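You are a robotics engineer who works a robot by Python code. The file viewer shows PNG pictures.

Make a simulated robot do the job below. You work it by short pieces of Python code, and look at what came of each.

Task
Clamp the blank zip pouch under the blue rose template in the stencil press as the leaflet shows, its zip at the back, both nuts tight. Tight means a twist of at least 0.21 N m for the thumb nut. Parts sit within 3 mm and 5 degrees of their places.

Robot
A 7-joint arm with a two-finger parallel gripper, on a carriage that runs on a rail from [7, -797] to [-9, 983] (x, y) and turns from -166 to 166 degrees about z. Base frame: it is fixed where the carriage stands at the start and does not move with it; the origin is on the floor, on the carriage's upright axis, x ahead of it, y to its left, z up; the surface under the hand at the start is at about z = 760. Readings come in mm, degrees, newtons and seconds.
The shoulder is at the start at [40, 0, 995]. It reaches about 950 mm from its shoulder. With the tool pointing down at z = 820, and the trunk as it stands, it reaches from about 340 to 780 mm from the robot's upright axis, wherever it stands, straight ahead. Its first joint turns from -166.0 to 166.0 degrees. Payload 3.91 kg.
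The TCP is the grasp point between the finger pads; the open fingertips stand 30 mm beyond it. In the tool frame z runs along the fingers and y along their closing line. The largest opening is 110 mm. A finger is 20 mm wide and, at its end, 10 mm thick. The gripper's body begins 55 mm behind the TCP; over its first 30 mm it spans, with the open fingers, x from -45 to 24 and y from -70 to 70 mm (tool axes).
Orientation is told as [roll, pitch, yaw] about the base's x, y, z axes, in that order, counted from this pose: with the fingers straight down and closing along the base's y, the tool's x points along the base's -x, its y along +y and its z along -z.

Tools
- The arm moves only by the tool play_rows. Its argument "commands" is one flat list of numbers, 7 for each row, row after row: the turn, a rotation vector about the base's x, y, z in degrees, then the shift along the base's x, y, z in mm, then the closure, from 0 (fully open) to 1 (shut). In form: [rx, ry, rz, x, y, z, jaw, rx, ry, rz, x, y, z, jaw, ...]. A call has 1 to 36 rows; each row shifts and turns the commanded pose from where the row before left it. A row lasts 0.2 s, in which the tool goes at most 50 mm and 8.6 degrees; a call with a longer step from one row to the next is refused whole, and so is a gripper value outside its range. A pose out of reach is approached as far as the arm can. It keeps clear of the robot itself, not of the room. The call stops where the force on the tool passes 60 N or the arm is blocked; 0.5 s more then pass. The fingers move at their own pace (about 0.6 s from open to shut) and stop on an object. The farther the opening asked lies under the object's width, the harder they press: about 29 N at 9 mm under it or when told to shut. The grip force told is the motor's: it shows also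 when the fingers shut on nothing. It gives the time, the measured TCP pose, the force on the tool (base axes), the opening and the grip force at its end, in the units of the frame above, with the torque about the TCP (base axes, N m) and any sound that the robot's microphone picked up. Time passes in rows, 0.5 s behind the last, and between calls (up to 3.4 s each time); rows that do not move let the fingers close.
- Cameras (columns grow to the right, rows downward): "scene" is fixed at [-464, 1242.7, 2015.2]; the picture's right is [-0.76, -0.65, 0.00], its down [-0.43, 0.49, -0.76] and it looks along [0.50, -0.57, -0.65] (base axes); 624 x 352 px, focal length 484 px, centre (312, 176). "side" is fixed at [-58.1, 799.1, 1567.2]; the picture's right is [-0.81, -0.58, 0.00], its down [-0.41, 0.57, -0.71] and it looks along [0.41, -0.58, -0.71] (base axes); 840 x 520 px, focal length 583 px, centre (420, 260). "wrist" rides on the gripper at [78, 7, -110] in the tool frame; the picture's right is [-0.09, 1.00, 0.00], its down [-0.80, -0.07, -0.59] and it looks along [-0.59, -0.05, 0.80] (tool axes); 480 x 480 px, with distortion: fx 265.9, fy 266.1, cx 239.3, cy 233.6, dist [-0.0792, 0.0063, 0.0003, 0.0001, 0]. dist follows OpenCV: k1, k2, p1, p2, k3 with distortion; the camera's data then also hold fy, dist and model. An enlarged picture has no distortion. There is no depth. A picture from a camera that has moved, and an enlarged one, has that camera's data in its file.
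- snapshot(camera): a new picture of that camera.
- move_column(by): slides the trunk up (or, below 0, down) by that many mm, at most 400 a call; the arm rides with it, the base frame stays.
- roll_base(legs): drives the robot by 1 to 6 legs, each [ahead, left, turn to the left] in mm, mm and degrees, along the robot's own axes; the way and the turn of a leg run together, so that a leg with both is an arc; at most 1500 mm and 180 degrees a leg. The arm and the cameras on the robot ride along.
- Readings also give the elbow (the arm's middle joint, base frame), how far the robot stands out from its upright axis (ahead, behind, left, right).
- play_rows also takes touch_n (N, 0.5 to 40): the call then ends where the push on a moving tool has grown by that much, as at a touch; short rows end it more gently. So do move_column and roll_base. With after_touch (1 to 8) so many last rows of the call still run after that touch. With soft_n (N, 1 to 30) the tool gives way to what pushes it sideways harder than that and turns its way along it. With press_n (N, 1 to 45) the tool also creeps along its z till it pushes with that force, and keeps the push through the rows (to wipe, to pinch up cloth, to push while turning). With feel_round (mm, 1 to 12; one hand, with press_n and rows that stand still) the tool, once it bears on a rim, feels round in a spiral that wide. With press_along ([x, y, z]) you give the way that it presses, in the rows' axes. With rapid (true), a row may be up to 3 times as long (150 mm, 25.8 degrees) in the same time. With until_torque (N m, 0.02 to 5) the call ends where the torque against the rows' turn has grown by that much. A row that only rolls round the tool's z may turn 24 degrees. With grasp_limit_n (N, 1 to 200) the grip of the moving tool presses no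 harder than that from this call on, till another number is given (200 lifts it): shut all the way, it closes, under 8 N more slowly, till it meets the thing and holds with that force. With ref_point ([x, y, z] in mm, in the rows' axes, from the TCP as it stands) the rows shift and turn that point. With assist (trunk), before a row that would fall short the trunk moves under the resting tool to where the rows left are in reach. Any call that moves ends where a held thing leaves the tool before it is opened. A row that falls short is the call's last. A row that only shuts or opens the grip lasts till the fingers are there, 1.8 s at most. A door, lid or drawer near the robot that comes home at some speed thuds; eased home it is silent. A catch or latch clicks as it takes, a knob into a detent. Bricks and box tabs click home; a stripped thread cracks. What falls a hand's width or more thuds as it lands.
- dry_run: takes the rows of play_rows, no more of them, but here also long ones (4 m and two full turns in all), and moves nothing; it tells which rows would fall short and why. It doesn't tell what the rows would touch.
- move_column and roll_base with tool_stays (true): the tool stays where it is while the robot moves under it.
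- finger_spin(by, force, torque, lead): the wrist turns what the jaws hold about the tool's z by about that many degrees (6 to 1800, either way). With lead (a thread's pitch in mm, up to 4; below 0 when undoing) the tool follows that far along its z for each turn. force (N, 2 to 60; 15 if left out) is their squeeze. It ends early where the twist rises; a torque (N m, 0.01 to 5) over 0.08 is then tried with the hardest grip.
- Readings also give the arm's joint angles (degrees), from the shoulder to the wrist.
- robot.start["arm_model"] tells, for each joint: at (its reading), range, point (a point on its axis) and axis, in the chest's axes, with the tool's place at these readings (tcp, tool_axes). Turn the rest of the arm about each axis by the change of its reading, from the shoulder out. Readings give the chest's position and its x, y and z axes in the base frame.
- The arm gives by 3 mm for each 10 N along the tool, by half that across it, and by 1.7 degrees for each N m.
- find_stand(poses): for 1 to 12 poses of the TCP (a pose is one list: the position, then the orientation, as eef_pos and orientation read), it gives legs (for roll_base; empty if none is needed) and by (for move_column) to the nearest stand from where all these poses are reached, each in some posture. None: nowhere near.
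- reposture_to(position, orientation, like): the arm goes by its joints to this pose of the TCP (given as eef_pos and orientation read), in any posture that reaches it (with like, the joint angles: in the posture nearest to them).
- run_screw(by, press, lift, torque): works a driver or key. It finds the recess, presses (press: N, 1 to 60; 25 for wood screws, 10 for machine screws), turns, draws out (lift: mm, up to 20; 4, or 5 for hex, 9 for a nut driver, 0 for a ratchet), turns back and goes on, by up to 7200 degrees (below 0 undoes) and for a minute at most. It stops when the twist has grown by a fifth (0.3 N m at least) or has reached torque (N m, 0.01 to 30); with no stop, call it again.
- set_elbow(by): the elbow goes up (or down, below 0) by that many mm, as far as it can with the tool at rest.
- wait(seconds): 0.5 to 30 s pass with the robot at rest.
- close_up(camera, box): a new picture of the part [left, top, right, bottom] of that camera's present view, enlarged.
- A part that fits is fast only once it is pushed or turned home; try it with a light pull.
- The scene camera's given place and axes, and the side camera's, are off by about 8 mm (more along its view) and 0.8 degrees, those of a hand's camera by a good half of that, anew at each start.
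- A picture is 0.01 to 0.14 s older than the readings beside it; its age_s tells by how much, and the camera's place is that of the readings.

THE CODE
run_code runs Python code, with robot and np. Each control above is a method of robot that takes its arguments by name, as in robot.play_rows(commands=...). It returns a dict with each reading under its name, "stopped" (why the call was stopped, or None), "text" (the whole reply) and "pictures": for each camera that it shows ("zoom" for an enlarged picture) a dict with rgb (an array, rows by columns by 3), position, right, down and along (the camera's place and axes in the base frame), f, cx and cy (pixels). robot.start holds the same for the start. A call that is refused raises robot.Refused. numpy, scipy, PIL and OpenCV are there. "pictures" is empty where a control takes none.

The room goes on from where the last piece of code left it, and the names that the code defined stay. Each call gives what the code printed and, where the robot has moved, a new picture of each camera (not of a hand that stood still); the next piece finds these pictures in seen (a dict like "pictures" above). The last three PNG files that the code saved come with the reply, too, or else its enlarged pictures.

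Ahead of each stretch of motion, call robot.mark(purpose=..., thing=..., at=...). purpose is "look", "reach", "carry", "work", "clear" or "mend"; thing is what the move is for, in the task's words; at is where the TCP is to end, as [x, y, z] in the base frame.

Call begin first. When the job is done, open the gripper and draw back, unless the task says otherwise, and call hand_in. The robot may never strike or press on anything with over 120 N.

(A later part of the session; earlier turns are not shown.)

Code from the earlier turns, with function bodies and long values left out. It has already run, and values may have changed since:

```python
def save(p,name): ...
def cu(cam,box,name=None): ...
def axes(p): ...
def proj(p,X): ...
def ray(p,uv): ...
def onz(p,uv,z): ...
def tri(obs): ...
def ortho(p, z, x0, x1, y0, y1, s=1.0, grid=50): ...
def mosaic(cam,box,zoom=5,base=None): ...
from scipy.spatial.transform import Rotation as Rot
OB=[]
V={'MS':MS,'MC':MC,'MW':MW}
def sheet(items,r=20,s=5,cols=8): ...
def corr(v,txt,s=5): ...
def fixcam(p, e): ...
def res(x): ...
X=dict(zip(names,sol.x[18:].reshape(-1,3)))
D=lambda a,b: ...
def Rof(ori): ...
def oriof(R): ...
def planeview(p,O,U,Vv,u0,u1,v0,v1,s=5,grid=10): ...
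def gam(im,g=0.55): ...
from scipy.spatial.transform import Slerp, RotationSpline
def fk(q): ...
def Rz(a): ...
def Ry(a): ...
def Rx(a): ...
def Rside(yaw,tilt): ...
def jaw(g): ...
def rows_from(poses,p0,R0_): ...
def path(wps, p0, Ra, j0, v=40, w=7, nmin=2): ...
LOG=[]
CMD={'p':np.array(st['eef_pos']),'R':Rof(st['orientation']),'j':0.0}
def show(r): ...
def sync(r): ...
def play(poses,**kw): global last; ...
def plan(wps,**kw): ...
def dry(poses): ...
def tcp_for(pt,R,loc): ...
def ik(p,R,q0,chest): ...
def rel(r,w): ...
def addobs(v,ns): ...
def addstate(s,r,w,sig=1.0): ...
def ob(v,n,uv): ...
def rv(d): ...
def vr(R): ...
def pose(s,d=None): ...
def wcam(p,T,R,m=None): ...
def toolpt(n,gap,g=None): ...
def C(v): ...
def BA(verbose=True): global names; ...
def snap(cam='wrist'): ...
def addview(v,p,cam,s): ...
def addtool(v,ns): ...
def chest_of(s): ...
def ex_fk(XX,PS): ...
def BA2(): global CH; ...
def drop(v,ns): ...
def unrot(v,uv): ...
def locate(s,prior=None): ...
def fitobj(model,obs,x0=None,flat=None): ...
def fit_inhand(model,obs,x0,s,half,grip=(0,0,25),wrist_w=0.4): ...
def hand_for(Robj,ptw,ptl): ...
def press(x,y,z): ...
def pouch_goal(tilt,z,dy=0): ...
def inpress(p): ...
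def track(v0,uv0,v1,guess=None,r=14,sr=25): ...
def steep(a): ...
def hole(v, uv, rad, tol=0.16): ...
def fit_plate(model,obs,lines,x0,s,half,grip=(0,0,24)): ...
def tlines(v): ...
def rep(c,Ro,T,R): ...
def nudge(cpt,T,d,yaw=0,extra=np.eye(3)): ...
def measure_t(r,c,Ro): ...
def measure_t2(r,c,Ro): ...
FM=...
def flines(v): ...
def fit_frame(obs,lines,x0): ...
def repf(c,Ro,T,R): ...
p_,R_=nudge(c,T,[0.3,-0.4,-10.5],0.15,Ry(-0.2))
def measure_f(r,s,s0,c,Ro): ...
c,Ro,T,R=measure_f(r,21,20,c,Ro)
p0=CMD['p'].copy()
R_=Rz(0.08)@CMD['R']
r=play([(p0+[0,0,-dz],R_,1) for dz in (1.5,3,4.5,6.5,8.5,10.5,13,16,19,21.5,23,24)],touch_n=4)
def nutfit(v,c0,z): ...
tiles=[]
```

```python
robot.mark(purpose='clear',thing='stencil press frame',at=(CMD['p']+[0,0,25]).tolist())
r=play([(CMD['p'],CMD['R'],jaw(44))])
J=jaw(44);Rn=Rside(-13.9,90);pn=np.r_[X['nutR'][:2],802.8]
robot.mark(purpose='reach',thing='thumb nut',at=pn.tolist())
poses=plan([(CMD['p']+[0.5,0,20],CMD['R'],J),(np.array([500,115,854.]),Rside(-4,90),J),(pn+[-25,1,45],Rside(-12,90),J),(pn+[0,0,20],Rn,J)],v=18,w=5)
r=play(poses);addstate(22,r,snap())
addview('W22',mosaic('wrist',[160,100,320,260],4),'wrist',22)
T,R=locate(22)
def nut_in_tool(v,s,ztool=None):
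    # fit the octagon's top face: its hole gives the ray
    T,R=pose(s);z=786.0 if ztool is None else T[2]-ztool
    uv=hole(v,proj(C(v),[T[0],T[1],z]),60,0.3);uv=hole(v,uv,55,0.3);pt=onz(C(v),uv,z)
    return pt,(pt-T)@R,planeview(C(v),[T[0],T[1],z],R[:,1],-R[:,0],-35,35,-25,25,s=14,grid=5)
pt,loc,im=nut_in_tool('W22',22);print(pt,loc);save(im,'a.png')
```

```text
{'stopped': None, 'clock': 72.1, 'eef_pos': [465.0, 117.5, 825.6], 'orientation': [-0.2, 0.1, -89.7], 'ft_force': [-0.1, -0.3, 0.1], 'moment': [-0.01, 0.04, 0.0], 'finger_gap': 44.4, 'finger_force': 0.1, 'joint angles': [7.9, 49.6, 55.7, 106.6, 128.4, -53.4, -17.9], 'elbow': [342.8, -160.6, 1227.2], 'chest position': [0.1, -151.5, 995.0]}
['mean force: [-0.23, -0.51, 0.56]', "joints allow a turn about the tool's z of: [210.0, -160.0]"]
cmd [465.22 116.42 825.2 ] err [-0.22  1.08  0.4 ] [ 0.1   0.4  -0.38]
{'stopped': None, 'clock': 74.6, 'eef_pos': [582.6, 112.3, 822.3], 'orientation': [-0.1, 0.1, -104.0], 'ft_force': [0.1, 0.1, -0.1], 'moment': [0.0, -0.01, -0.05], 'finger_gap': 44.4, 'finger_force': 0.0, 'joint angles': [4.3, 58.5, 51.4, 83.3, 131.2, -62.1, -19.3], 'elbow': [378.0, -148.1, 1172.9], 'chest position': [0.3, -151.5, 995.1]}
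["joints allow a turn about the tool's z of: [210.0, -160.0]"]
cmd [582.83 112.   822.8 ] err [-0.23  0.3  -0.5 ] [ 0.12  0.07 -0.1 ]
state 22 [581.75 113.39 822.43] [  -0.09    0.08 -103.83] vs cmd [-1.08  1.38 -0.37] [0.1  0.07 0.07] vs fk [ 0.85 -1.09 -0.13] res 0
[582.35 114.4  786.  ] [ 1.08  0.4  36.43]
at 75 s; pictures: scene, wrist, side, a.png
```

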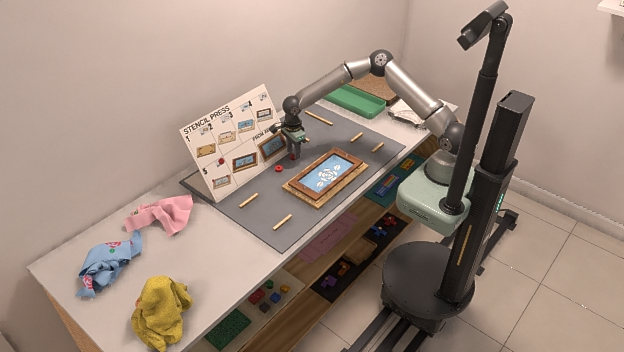

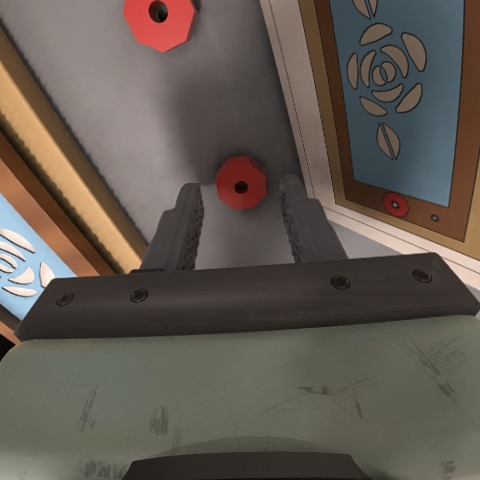

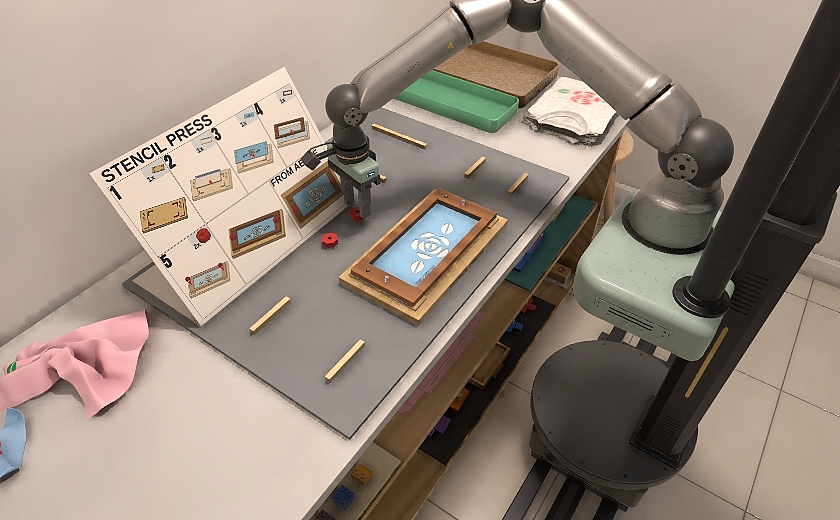

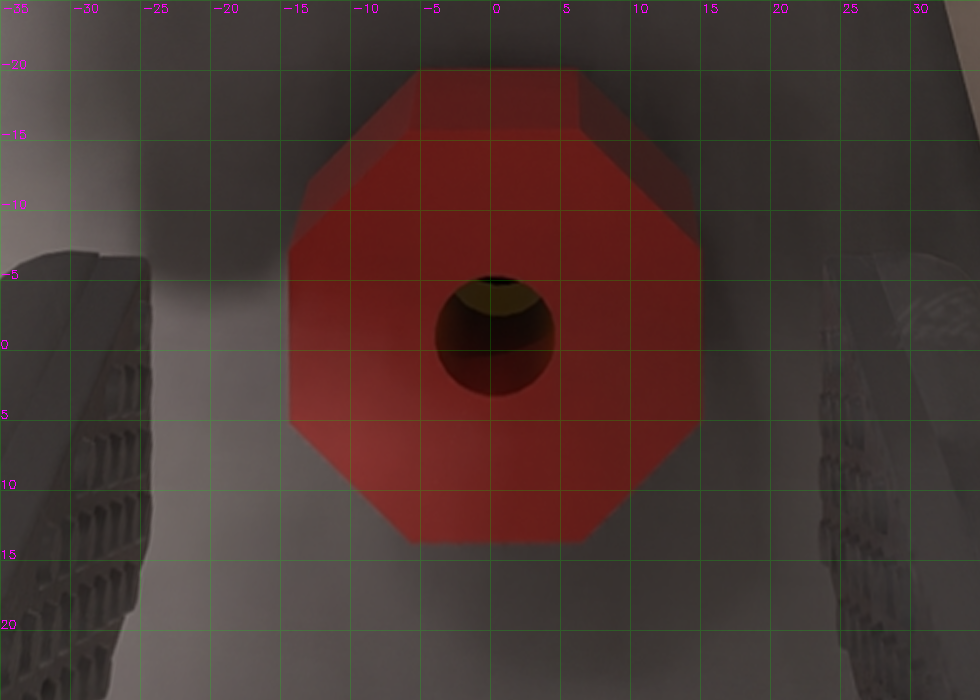

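```python
pg=CMD['p']+R@[loc[0],loc[1],0]*[1,1,0]+[0,0,-19.6]
r=play(plan([(pg,Rn,J)],v=8)+[(pg,Rn,1.0)])
addstate(23,r,snap());addview('W23',mosaic('wrist',[160,120,320,280],4),'wrist',23);T,R=locate(23)
pt,loc,im=nut_in_tool('W23',23);print(pt,loc);save(im,'a.png')
if 27<r['finger_gap']<31 and abs(loc[0])<1.2:
    ps=np.r_[X['studR'][:2],851.7]+[0.3,1.0,0]
    robot.mark(purpose='carry',thing='thumb nut',at=[404.8,-13.5,847])
    poses=plan([(pg+[-4,-2,35],Rn,1),(np.array([530,78,866.]),Rn,1),(ps+[18,12,14],Rn,1),(ps,Rn,1)],v=26)+[(ps,Rn,1)]
    r=play(poses);addstate(24,r,snap())
    addview('W24',mosaic('wrist',[0,0,440,280],4),'wrist',24);addview('G24',mosaic('side',[400,120,540,250],6),'side',24)
    save(V['W24']['rgb'][:1320],'b.png');save(V['G24'],'c.png')
```

```text
{'stopped': None, 'clock': 76.2, 'eef_pos': [583.6, 112.6, 803.0], 'orientation': [-0.2, 0.1, -104.3], 'ft_force': [-0.2, -0.6, 0.1], 'moment': [-0.02, 0.01, 0.0], 'finger_gap': 28.7, 'finger_force': 28.9, 'joint angles': [3.7, 60.1, 50.3, 83.3, 130.1, -60.5, -18.4], 'elbow': [382.1, -149.5, 1165.6], 'chest position': [0.1, -151.5, 995.1]}
["joints allow a turn about the tool's z of: [210.0, -160.0]"]
cmd [583.47 112.96 803.2 ] err [ 0.13 -0.36 -0.2 ] [ 0.15  0.17 -0.4 ]
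state 23 [582.48 113.86 802.98] [  -0.13    0.08 -104.14] vs cmd [-0.99  0.91 -0.22] [ 0.11  0.11 -0.24] vs fk [ 1.12 -1.26  0.02] res 0
[582.32 113.5  786.  ] [-0.41 -0.03 16.98]
{'stopped': None, 'clock': 79.0, 'eef_pos': [404.2, -12.1, 851.5], 'orientation': [-0.2, 0.1, -104.2], 'ft_force': [0.2, -0.4, -0.3], 'moment': [0.02, 0.0, -0.01], 'finger_gap': 28.7, 'finger_force': 29.2, 'joint angles': [29.9, 34.7, 61.2, 127.7, 134.2, -43.9, -13.1], 'elbow': [258.7, -243.8, 1296.5], 'chest position': [0.1, -151.5, 995.1]}
["joints allow a turn about the tool's z of: [210.0, -180.0]"]
cmd [405.12 -12.49 851.7 ] err [-0.92  0.39 -0.2 ] [ 0.15  0.17 -0.3 ]
at 79 s; pictures: scene, wrist, side, a.png, c.png
```

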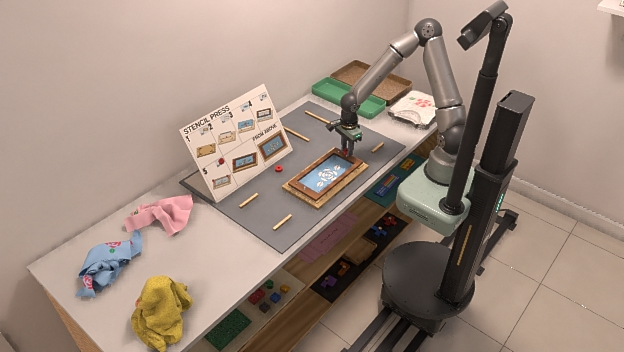

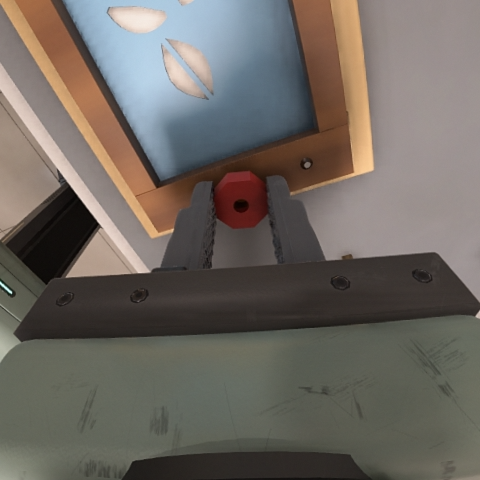

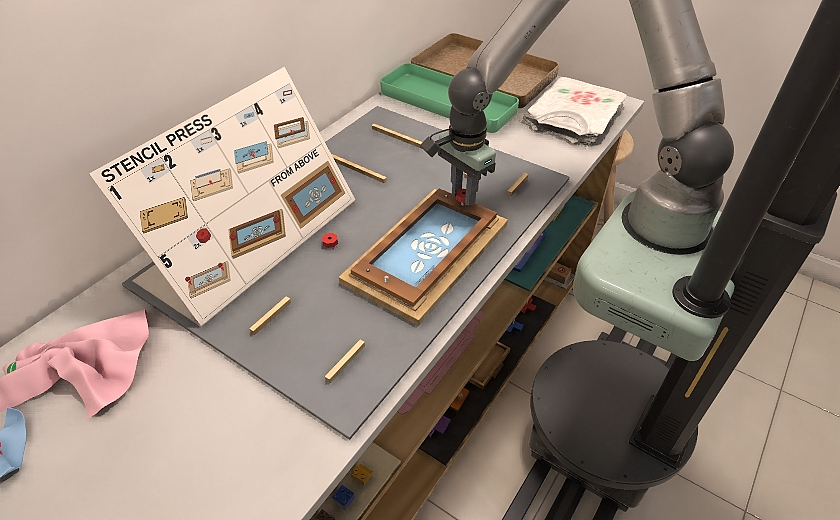

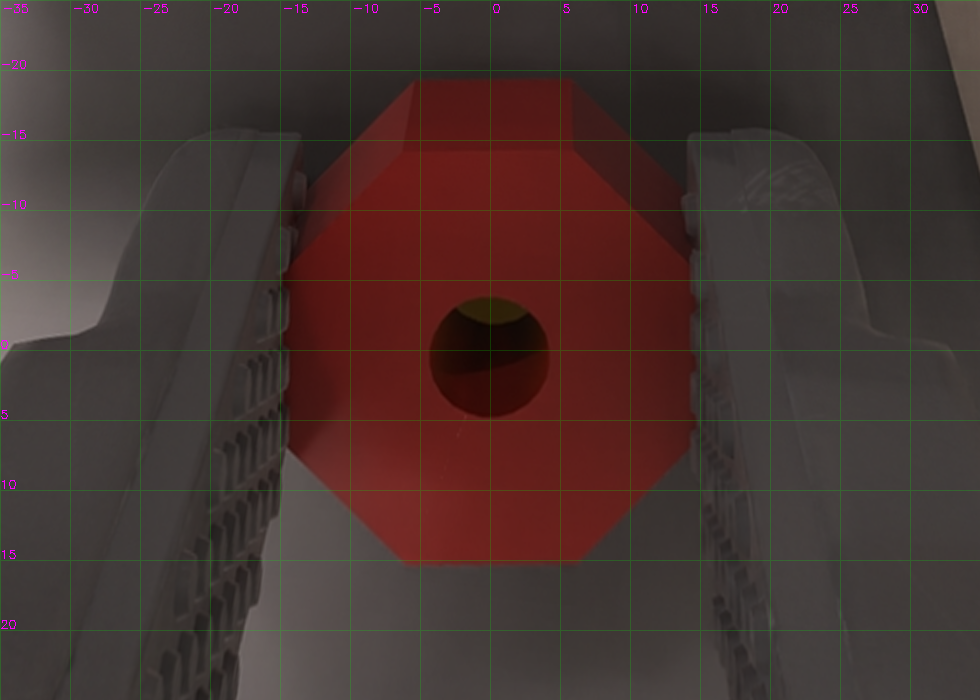

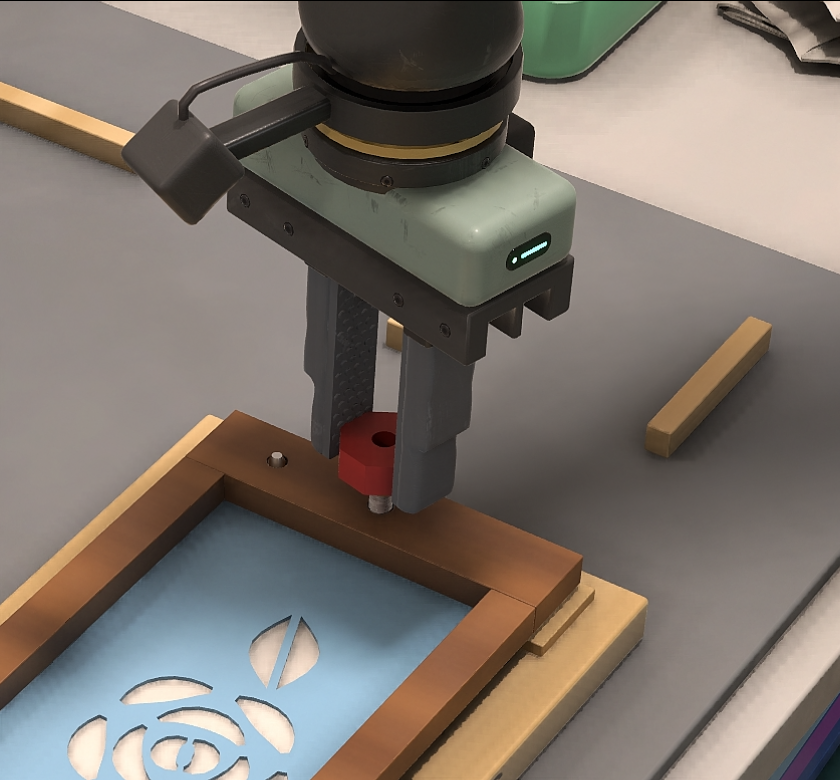

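```python
for i,uv in enumerate([(445,330),(398.5,300),(289,229),(245,201)]): ob('G24','scr%d'%i,uv)
locate(24)
X['lf6']=onz(C('G24'),(300.5,616),793.2);X['lf7']=onz(C('G24'),(291.5,614.5),793.2)
new=addobs('W24',['pinR','lf4','lf5','lf6','lf7','b_BR'])
T,R=pose(24)
nh=[('W24','nut',hole('W24',proj(C('W24'),T+R@[-0.4,0,17]),55,0.3)),('G24','nut',np.array([384,439.]))]
save(gam(sheet(new+[o for o in OB if o[0]=='G24']+nh[1:]+[('G24',n,proj(C('G24'),X[n])) for n in('pinR','lf4','lf6','lf7')],r=20,s=5),0.7),'a.png')
```

```text
state 24 [404.3  -11.7  852.02] [  -0.14    0.1  -104.16] vs cmd [-0.81  0.8   0.32] [ 0.13  0.11 -0.26] vs fk [ 0.79 -1.07  0.52] res 0.8263778185408014
at 79 s; pictures: a.png
```

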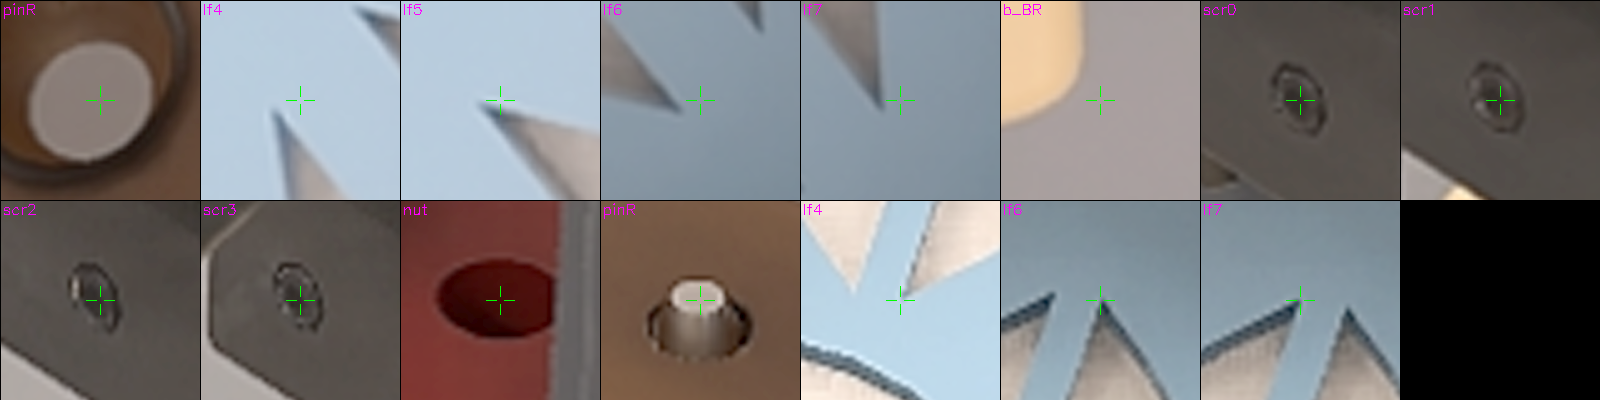

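```python
drop('W24',['b_BR']);corr('W24','pinR(-9,1) lf4(-26,7) lf5(-22,0) lf6(-16,14) lf7(-17,13)');corr('G24','scr0(-1,-1) scr1(-3,-3) scr2(-4,-2) scr3(-1,-3)')
T,R=locate(24)
pt,rs=tri([(C('W24'),nh[0][2]),(C('G24'),nh[1][2]+[-0.2,-0.3])]);print(pt,rs,pt-X['studR'],(pt-T)@R,T+R@loc-X['studR'])
```

```text
state 24 [404.68 -11.82 851.81] [  -0.1     0.17 -104.23] vs cmd [-0.44  0.67  0.11] [ 0.19  0.06 -0.33] vs fk [ 1.16 -1.19  0.31] res 2.210444865068111
[404.55 -12.3  834.62] [0. 0.] [-0.27  1.19 20.28] [-0.55  0.02 17.18] [-0.29  1.34 20.48]
at 79 s; pictures: none, as the robot has not moved
```

```python
p0=CMD['p']+[0.25,-1.1,0]
r=play([(p0+[0,0,-dz],Rn,1) for dz in (1,2,3,4,5,5.8,6.6,7.4,8.2)],touch_n=3)
def zfk(r): return round(float(fk(r['joint angles'])[0][2]+995.1),2)
print(zfk(r))
save(cu('side',[425,170,505,220]),'a.png')
```

```text
{'stopped': "stopped in row 9: the force on the tool changed by as much as was asked; the commanded pose now lies on the row's line, as far along as the tool got", 'clock': 81.2, 'eef_pos': [404.4, -13.6, 844.3], 'orientation': [-0.2, 0.1, -104.3], 'ft_force': [-1.1, 0.9, -0.1], 'moment': [0.02, 0.02, -0.03], 'finger_gap': 28.7, 'finger_force': 29.0, 'joint angles': [29.2, 35.4, 60.1, 127.9, 133.1, -43.1, -12.4], 'elbow': [262.1, -242.9, 1296.5], 'chest position': [0.1, -151.5, 995.1]}
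["joints allow a turn about the tool's z of: [210.0, -180.0]", "stopped in row 9: the force on the tool changed by as much as was asked; the commanded pose now lies on the row's line, as far along as the tool got"]
cmd [405.37 -13.59 843.5 ] err [-0.97 -0.01  0.8 ] [ 0.15  0.17 -0.4 ]
844.23
at 81 s; pictures: scene, wrist, side, a.png
```

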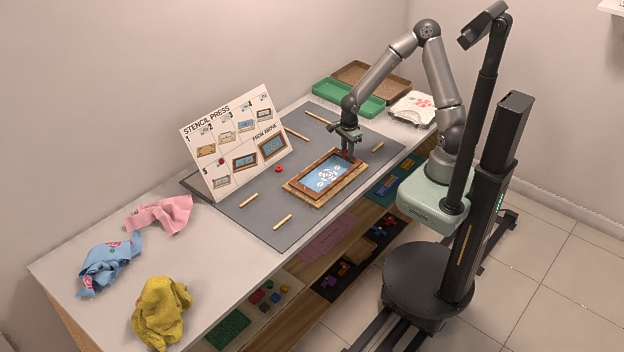

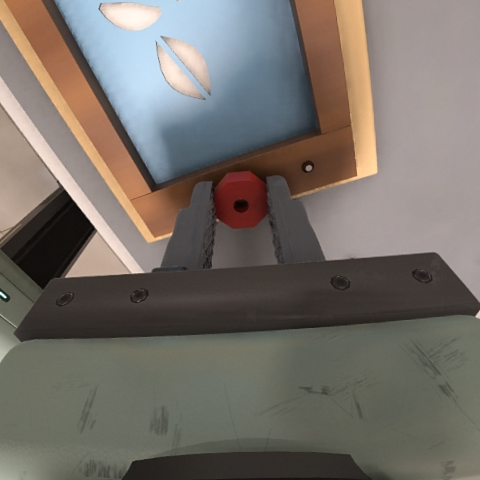

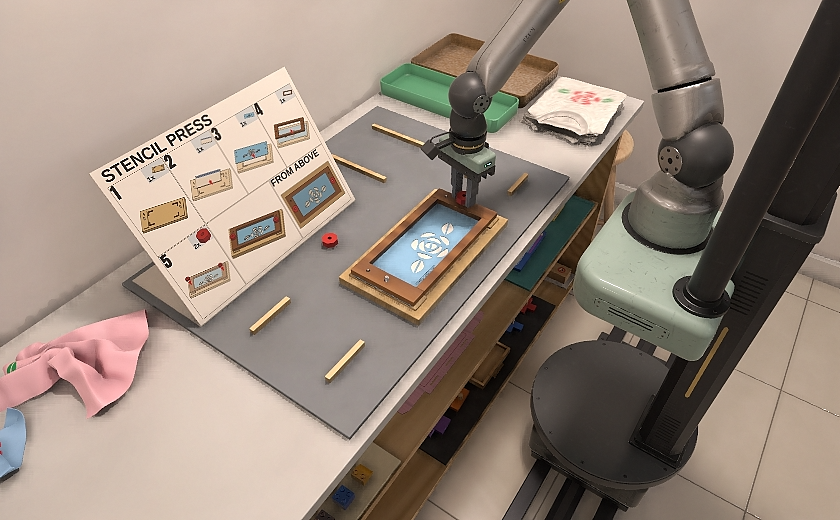

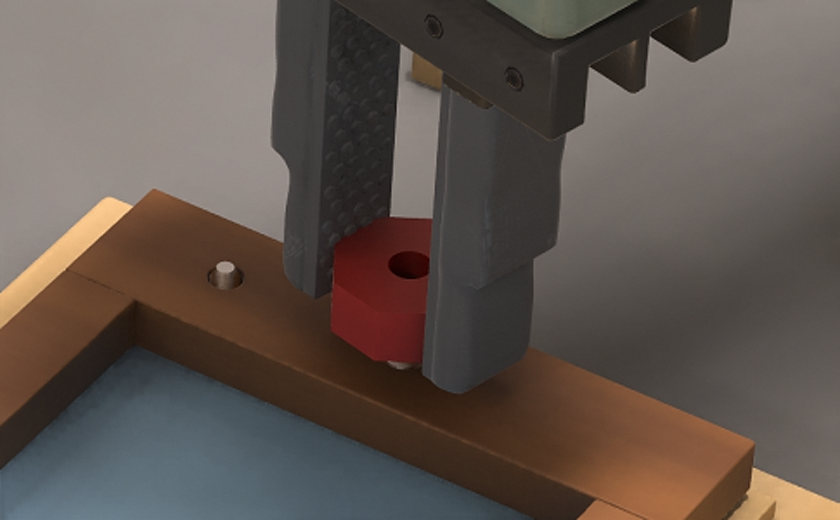

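```python
robot.mark(purpose='work',thing='thumb nut',at=[404.8,-13.5,839])
CMD['R']=Rn
poses=[(CMD['p'],Rz(-a)@Rn,1) for a in (0,10,28,48,68,88,108,128,148,168,180)]
r=play(poses,press_n=5,until_torque=0.2);print(zfk(r))
save(cu('side',[425,170,505,220]),'a.png')
```

```text
{'stopped': None, 'clock': 83.8, 'eef_pos': [404.9, -13.0, 845.3], 'orientation': [0.0, 0.3, 75.7], 'ft_force': [-2.1, -1.6, 4.0], 'moment': [-0.01, 0.0, 0.08], 'finger_gap': 28.7, 'finger_force': 29.1, 'joint angles': [-2.7, 22.1, 20.7, 127.9, 165.2, -32.3, 138.7], 'elbow': [216.1, -131.9, 1335.2], 'chest position': [-0.1, -151.7, 995.0]}
["joints allow a turn about the tool's z of: [30.0, -360.0]"]
cmd [404.4 -13.6 844.3] err [0.5 0.6 1. ] [-0.29  0.07 -0.4 ]
843.45
at 84 s; pictures: scene, wrist, side, a.png
```

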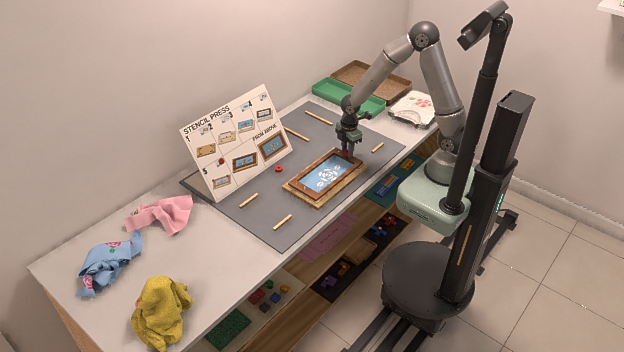

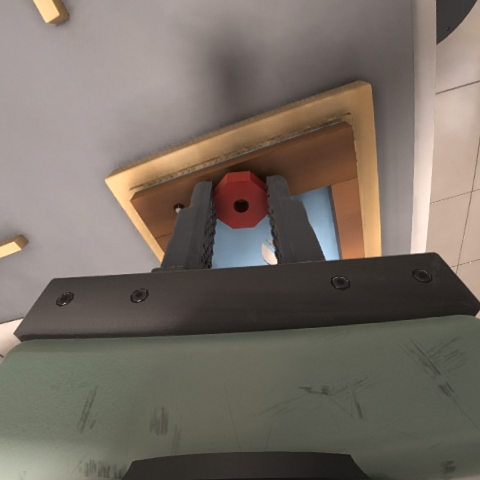

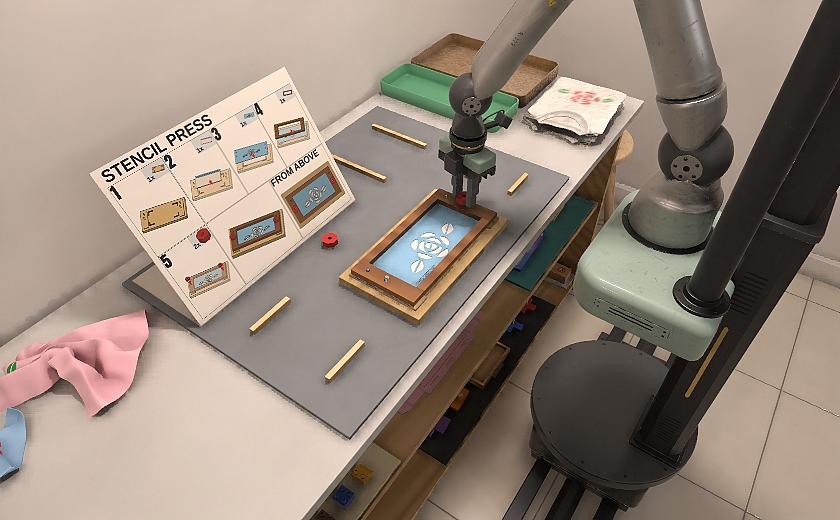

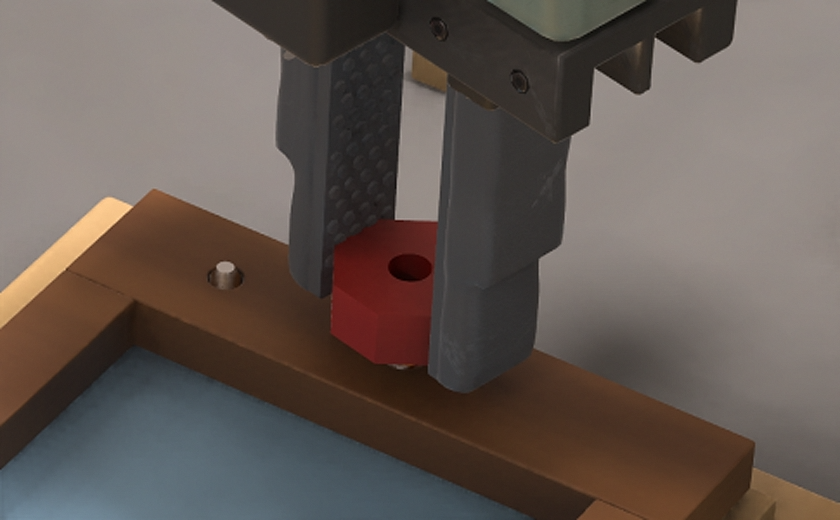

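```python
r=robot.finger_spin(by=1800,force=15,torque=0.31,lead=1.25);print(r['text']);LOG.append((None,r));last=r;sync(r);print(zfk(r))
save(cu('side',[425,170,505,220]),'a.png');save(cu('wrist',[170,130,310,270]),'b.png')
```

```text
clock: 141.2
eef_pos: [405.6, -13.3, 839.7]
orientation: [0.1, -0.9, -127.9]
ft_force: [-0.3, 0.4, 0.2]
mean force: [0.02, 0.08, 0.1]
moment: [0.01, -0.01, 0.0]
finger_gap: 45.0
finger_force: 0.1
joint angles: [29.1, 37.1, 60.6, 127.4, 131.1, -44.9, 12.9]
elbow: [269.8, -243.1, 1288.2]
trunk travel left (down, up): [-440.0, 150.0]
robot x, y, heading: [3.2, -151.6, -0.5]
stands out: [483.0, 209.0, 1346.0, 857.0]
chest position: [0.1, -151.5, 995.1]
chest axes: [[1.0, -0.0048, 0.0], [0.0048, 1.0, 0.0], [0.0, 0.0, 1.0]]
fingers rolled: 1274.0
strokes: 10
stopped: the twist at the wrist rose to the torque asked for
840.07
at 141 s; pictures: scene, wrist, side, a.png, b.png
```

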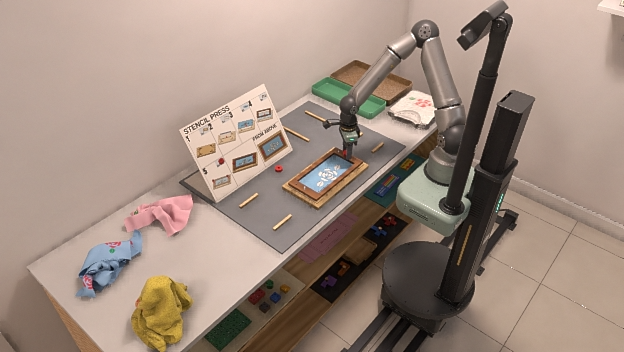

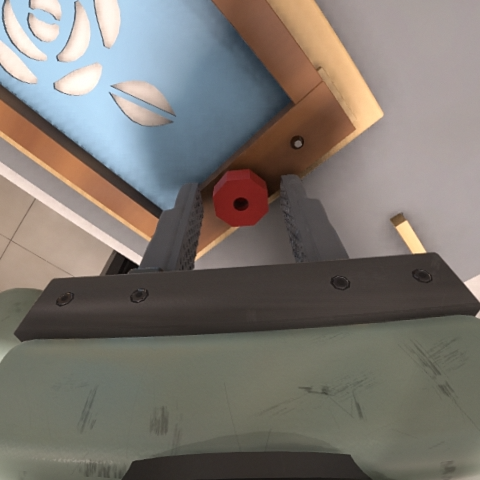

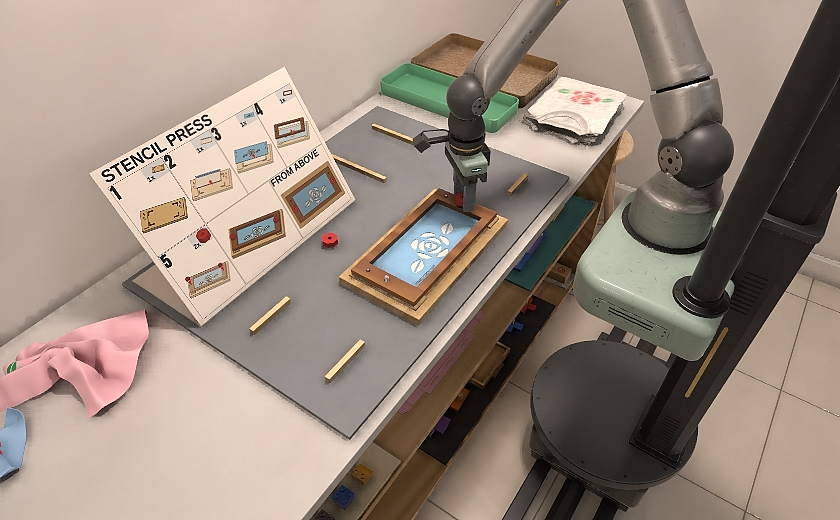

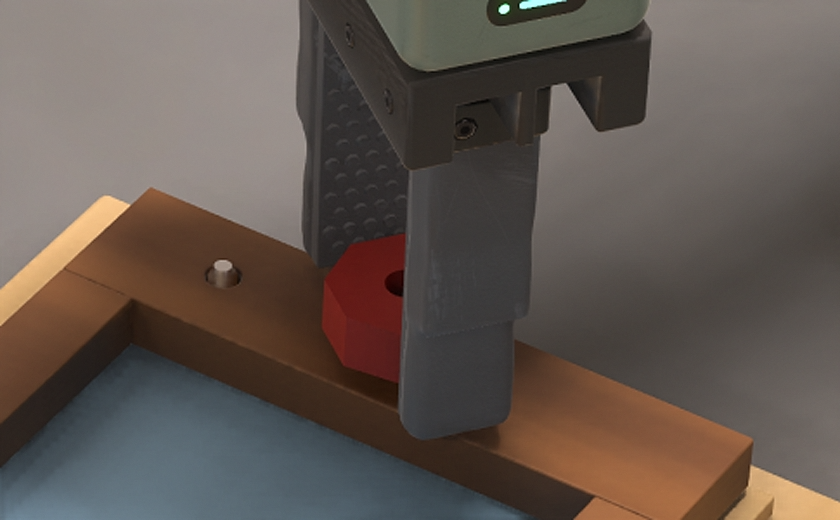

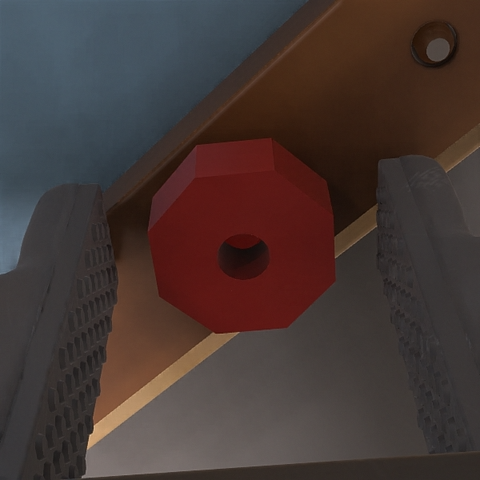

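```python
J=jaw(45);Rn=Rside(2.5,90);pn=np.r_[X['nutL'][:2],802.8]+[0.3,0.6,0]
robot.mark(purpose='reach',thing='thumb nut',at=pn.tolist())
Rm=Slerp([0,1],Rot.from_matrix([CMD['R'],Rn]))
poses=plan([(CMD['p']+[1,1,24],CMD['R'],J),(np.array([450,45,876.]),Rm(0.3).as_matrix(),J),(pn+[-22,-28,48],Rm(0.92).as_matrix(),J),(pn+[0,0,20],Rn,J)],v=32,w=6)
r=play(poses);addstate(25,r,snap())
addview('W25',mosaic('wrist',[160,100,320,260],4),'wrist',25);addview('G25',mosaic('side',[320,165,540,335],6),'side',25)
T,R=locate(25)
pt,loc,im=nut_in_tool('W25',25);print(pt,loc);save(im,'a.png');save(V['G25'],'b.png')
for n in ['studL','pinL','pinR','b_FL','b_BL','b_FR']:
    uv=proj(C('G18'),X[n]);u2=track('G18',uv,'G25',r=6 if n[0]!='b' else 14,sr=8);print(n,onz(C('G25'),u2,X[n][2])-X[n])
```

```text
{'stopped': None, 'clock': 144.3, 'eef_pos': [575.6, 205.9, 823.2], 'orientation': [0.1, -0.3, -87.6], 'ft_force': [-0.5, 0.9, 0.1], 'moment': [0.0, -0.02, 0.0], 'finger_gap': 45.3, 'finger_force': 0.0, 'joint angles': [-4.9, 66.6, 58.4, 71.8, 123.8, -70.8, -28.6], 'elbow': [393.4, -89.2, 1129.1], 'chest position': [0.1, -151.5, 995.1]}
["joints allow a turn about the tool's z of: [220.0, -150.0]"]
cmd [576.34 206.58 822.8 ] err [-0.74 -0.68  0.4 ] [-0.3  -0.11 -0.1 ]
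state 25 [574.38 206.71 823.15] [  0.08  -0.31 -87.47] vs cmd [-1.95  0.12  0.35] [-0.3  -0.09  0.03] vs fk [ 1.22 -0.81  0.05] res 0
[575.16 207.78 786.  ] [ 1.23  0.77 37.15]
weak [398.63 671.67] 0.6528191566467285
studL [-0.02 -1.18  0.  ]
weak [288.24 629.38] 0.6110484600067139
pinL [-0.81  0.38  0.  ]
weak [756.97 185.35] 0.4884399175643921
pinR [-0.25  0.56 -0.  ]
b_FL [ 0.04 -1.57  0.  ]
b_BL [ 0.03 -0.84  0.  ]
b_FR [ 0.45 -1.41  0.  ]
at 144 s; pictures: scene, wrist, side, a.png, b.png
```

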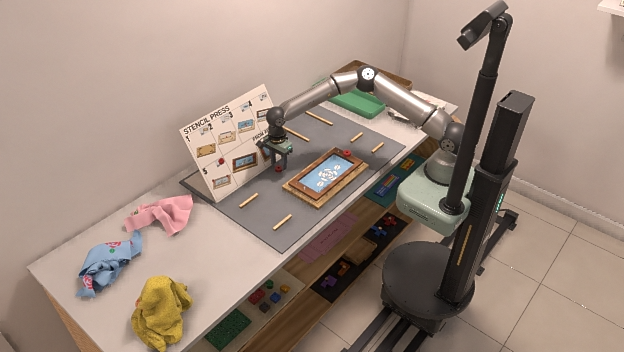

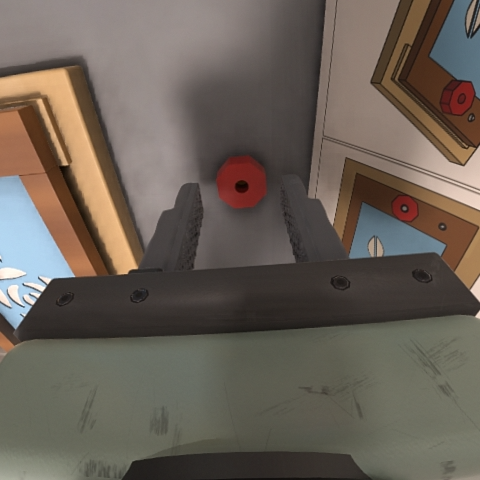

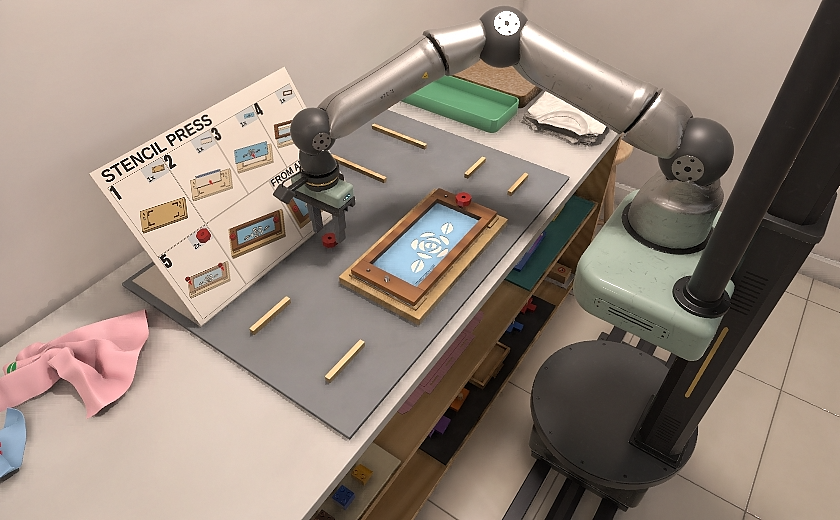

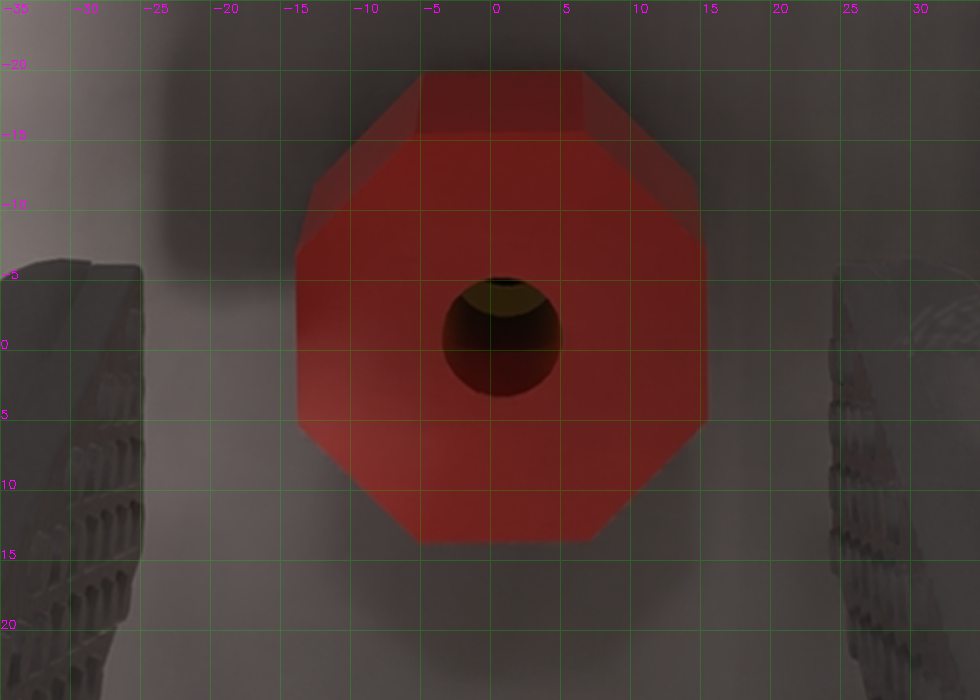

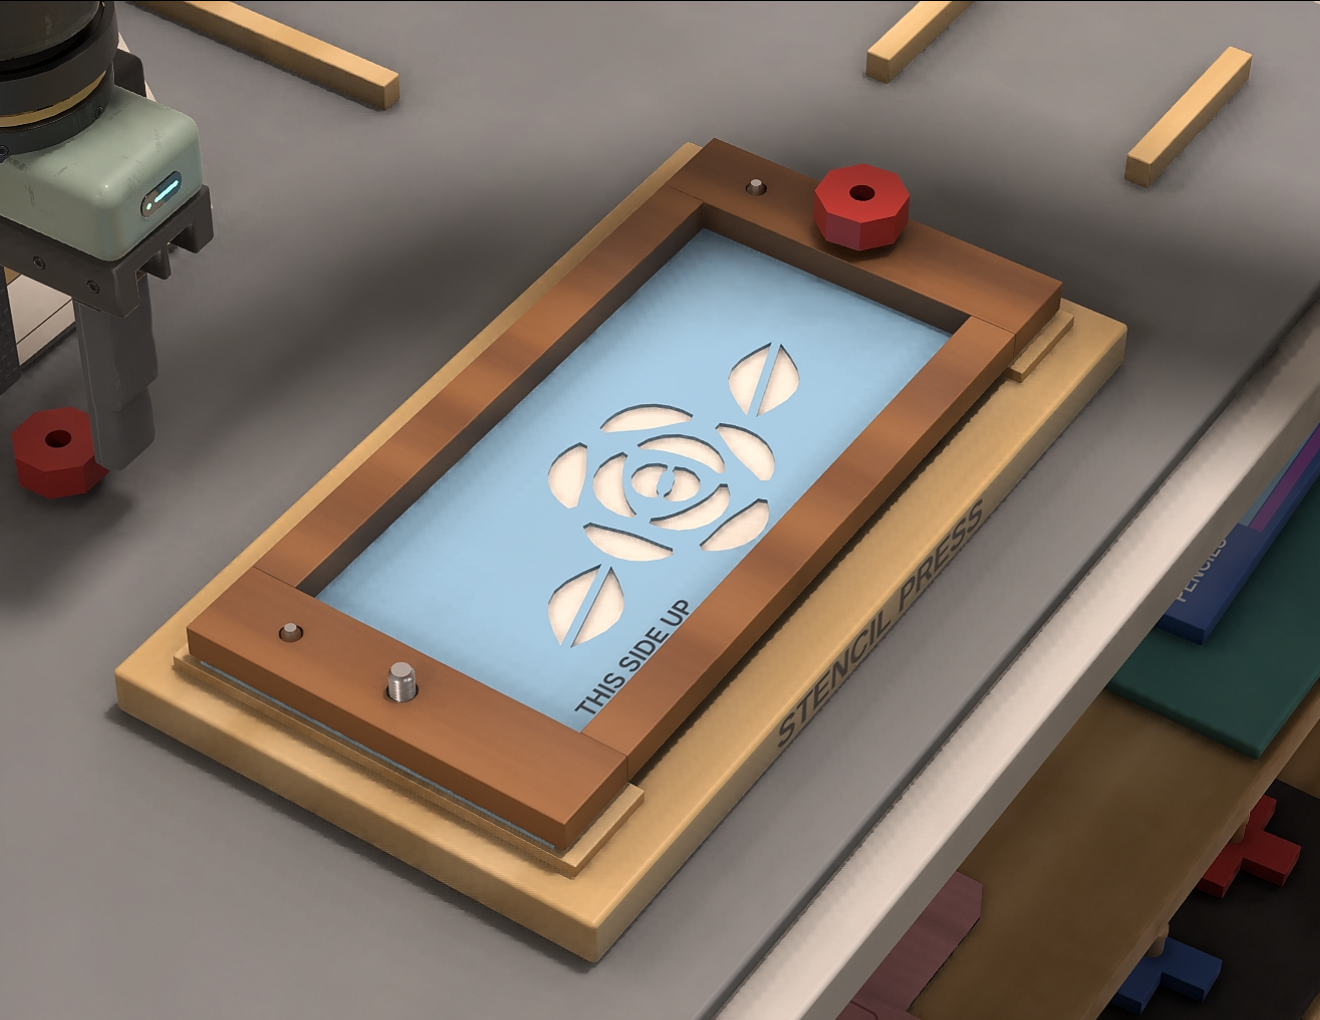

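```python
X['studL2']=onz(C('G25'),(401,667.7),814.37);X['pinL2']=onz(C('G25'),(290.3,626.5),807.8);print(X['studL2'],X['pinL2'],X['studL'],X['pinL'])
pg=CMD['p']+R@[0.7,loc[1],0]*[1,1,0]+[0,0,-20.4]
r=play(plan([(pg,Rn,J)],v=8)+[(pg,Rn,1.0)],grasp_limit_n=200)
addstate(26,r,snap());addview('W26',mosaic('wrist',[160,120,320,280],4),'wrist',26);T,R=locate(26)
pt,loc,im=nut_in_tool('W26',26);print(pt,loc)
if 27<r['finger_gap']<31 and abs(loc[0])<1.2:
    ps=np.r_[X['studL2'][:2],851.3]+[1.0,0.6,0]
    robot.mark(purpose='carry',thing='thumb nut',at=[402.8,245.3,844])
    poses=plan([(pg+[-4,1,35],Rn,1),(np.array([525,218,864.]),Rn,1),(ps+[20,-5,12],Rn,1),(ps,Rn,1)],v=26)+[(ps,Rn,1)]
    r=play(poses);addstate(27,r,snap())
    addview('W27',mosaic('wrist',[60,60,440,280],4),'wrist',27);addview('G27',mosaic('side',[320,195,460,330],6),'side',27)
    save(V['W27']['rgb'][:1080],'b.png');save(V['G27'],'c.png')
```

```text
[403.23 244.87 814.37] [445.06 245.56 807.8 ] [402.79 246.58 814.4 ] [444.8  246.87 807.81]
{'stopped': None, 'clock': 145.9, 'eef_pos': [577.6, 206.0, 802.8], 'orientation': [-0.2, 0.2, -87.6], 'ft_force': [0.1, 0.0, 1.2], 'moment': [0.0, -0.01, -0.02], 'finger_gap': 29.0, 'finger_force': 29.0, 'joint angles': [-5.2, 68.5, 57.7, 71.3, 123.1, -69.3, -28.7], 'elbow': [397.3, -90.4, 1115.8], 'chest position': [0.1, -151.5, 995.1]}
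["joints allow a turn about the tool's z of: [220.0, -150.0]"]
cmd [577.07 207.32 802.4 ] err [ 0.53 -1.32  0.4 ] [ 0.19  0.21 -0.1 ]
state 26 [576.27 207.4  802.7 ] [ -0.23   0.17 -87.48] vs cmd [-0.8   0.08  0.3 ] [0.16 0.23 0.02] vs fk [ 1.33 -1.4   0.1 ] res 0
[576.27 206.6  786.  ] [-0.84  0.03 16.7 ]
{'stopped': None, 'clock': 148.5, 'eef_pos': [406.2, 244.3, 851.3], 'orientation': [-0.2, 0.2, -87.6], 'ft_force': [-0.8, 0.0, -0.2], 'moment': [-0.01, 0.01, -0.03], 'finger_gap': 29.0, 'finger_force': 28.1, 'joint angles': [-6.5, 54.5, 62.2, 98.3, 126.0, -62.5, -6.0], 'elbow': [353.1, -82.1, 1202.9], 'chest position': [0.1, -151.5, 995.1]}
["joints allow a turn about the tool's z of: [200.0, -170.0]"]
cmd [404.23 245.47 851.3 ] err [ 1.97 -1.17  0.  ] [ 0.19  0.21 -0.1 ]
at 149 s; pictures: scene, wrist, side, b.png, c.png
```

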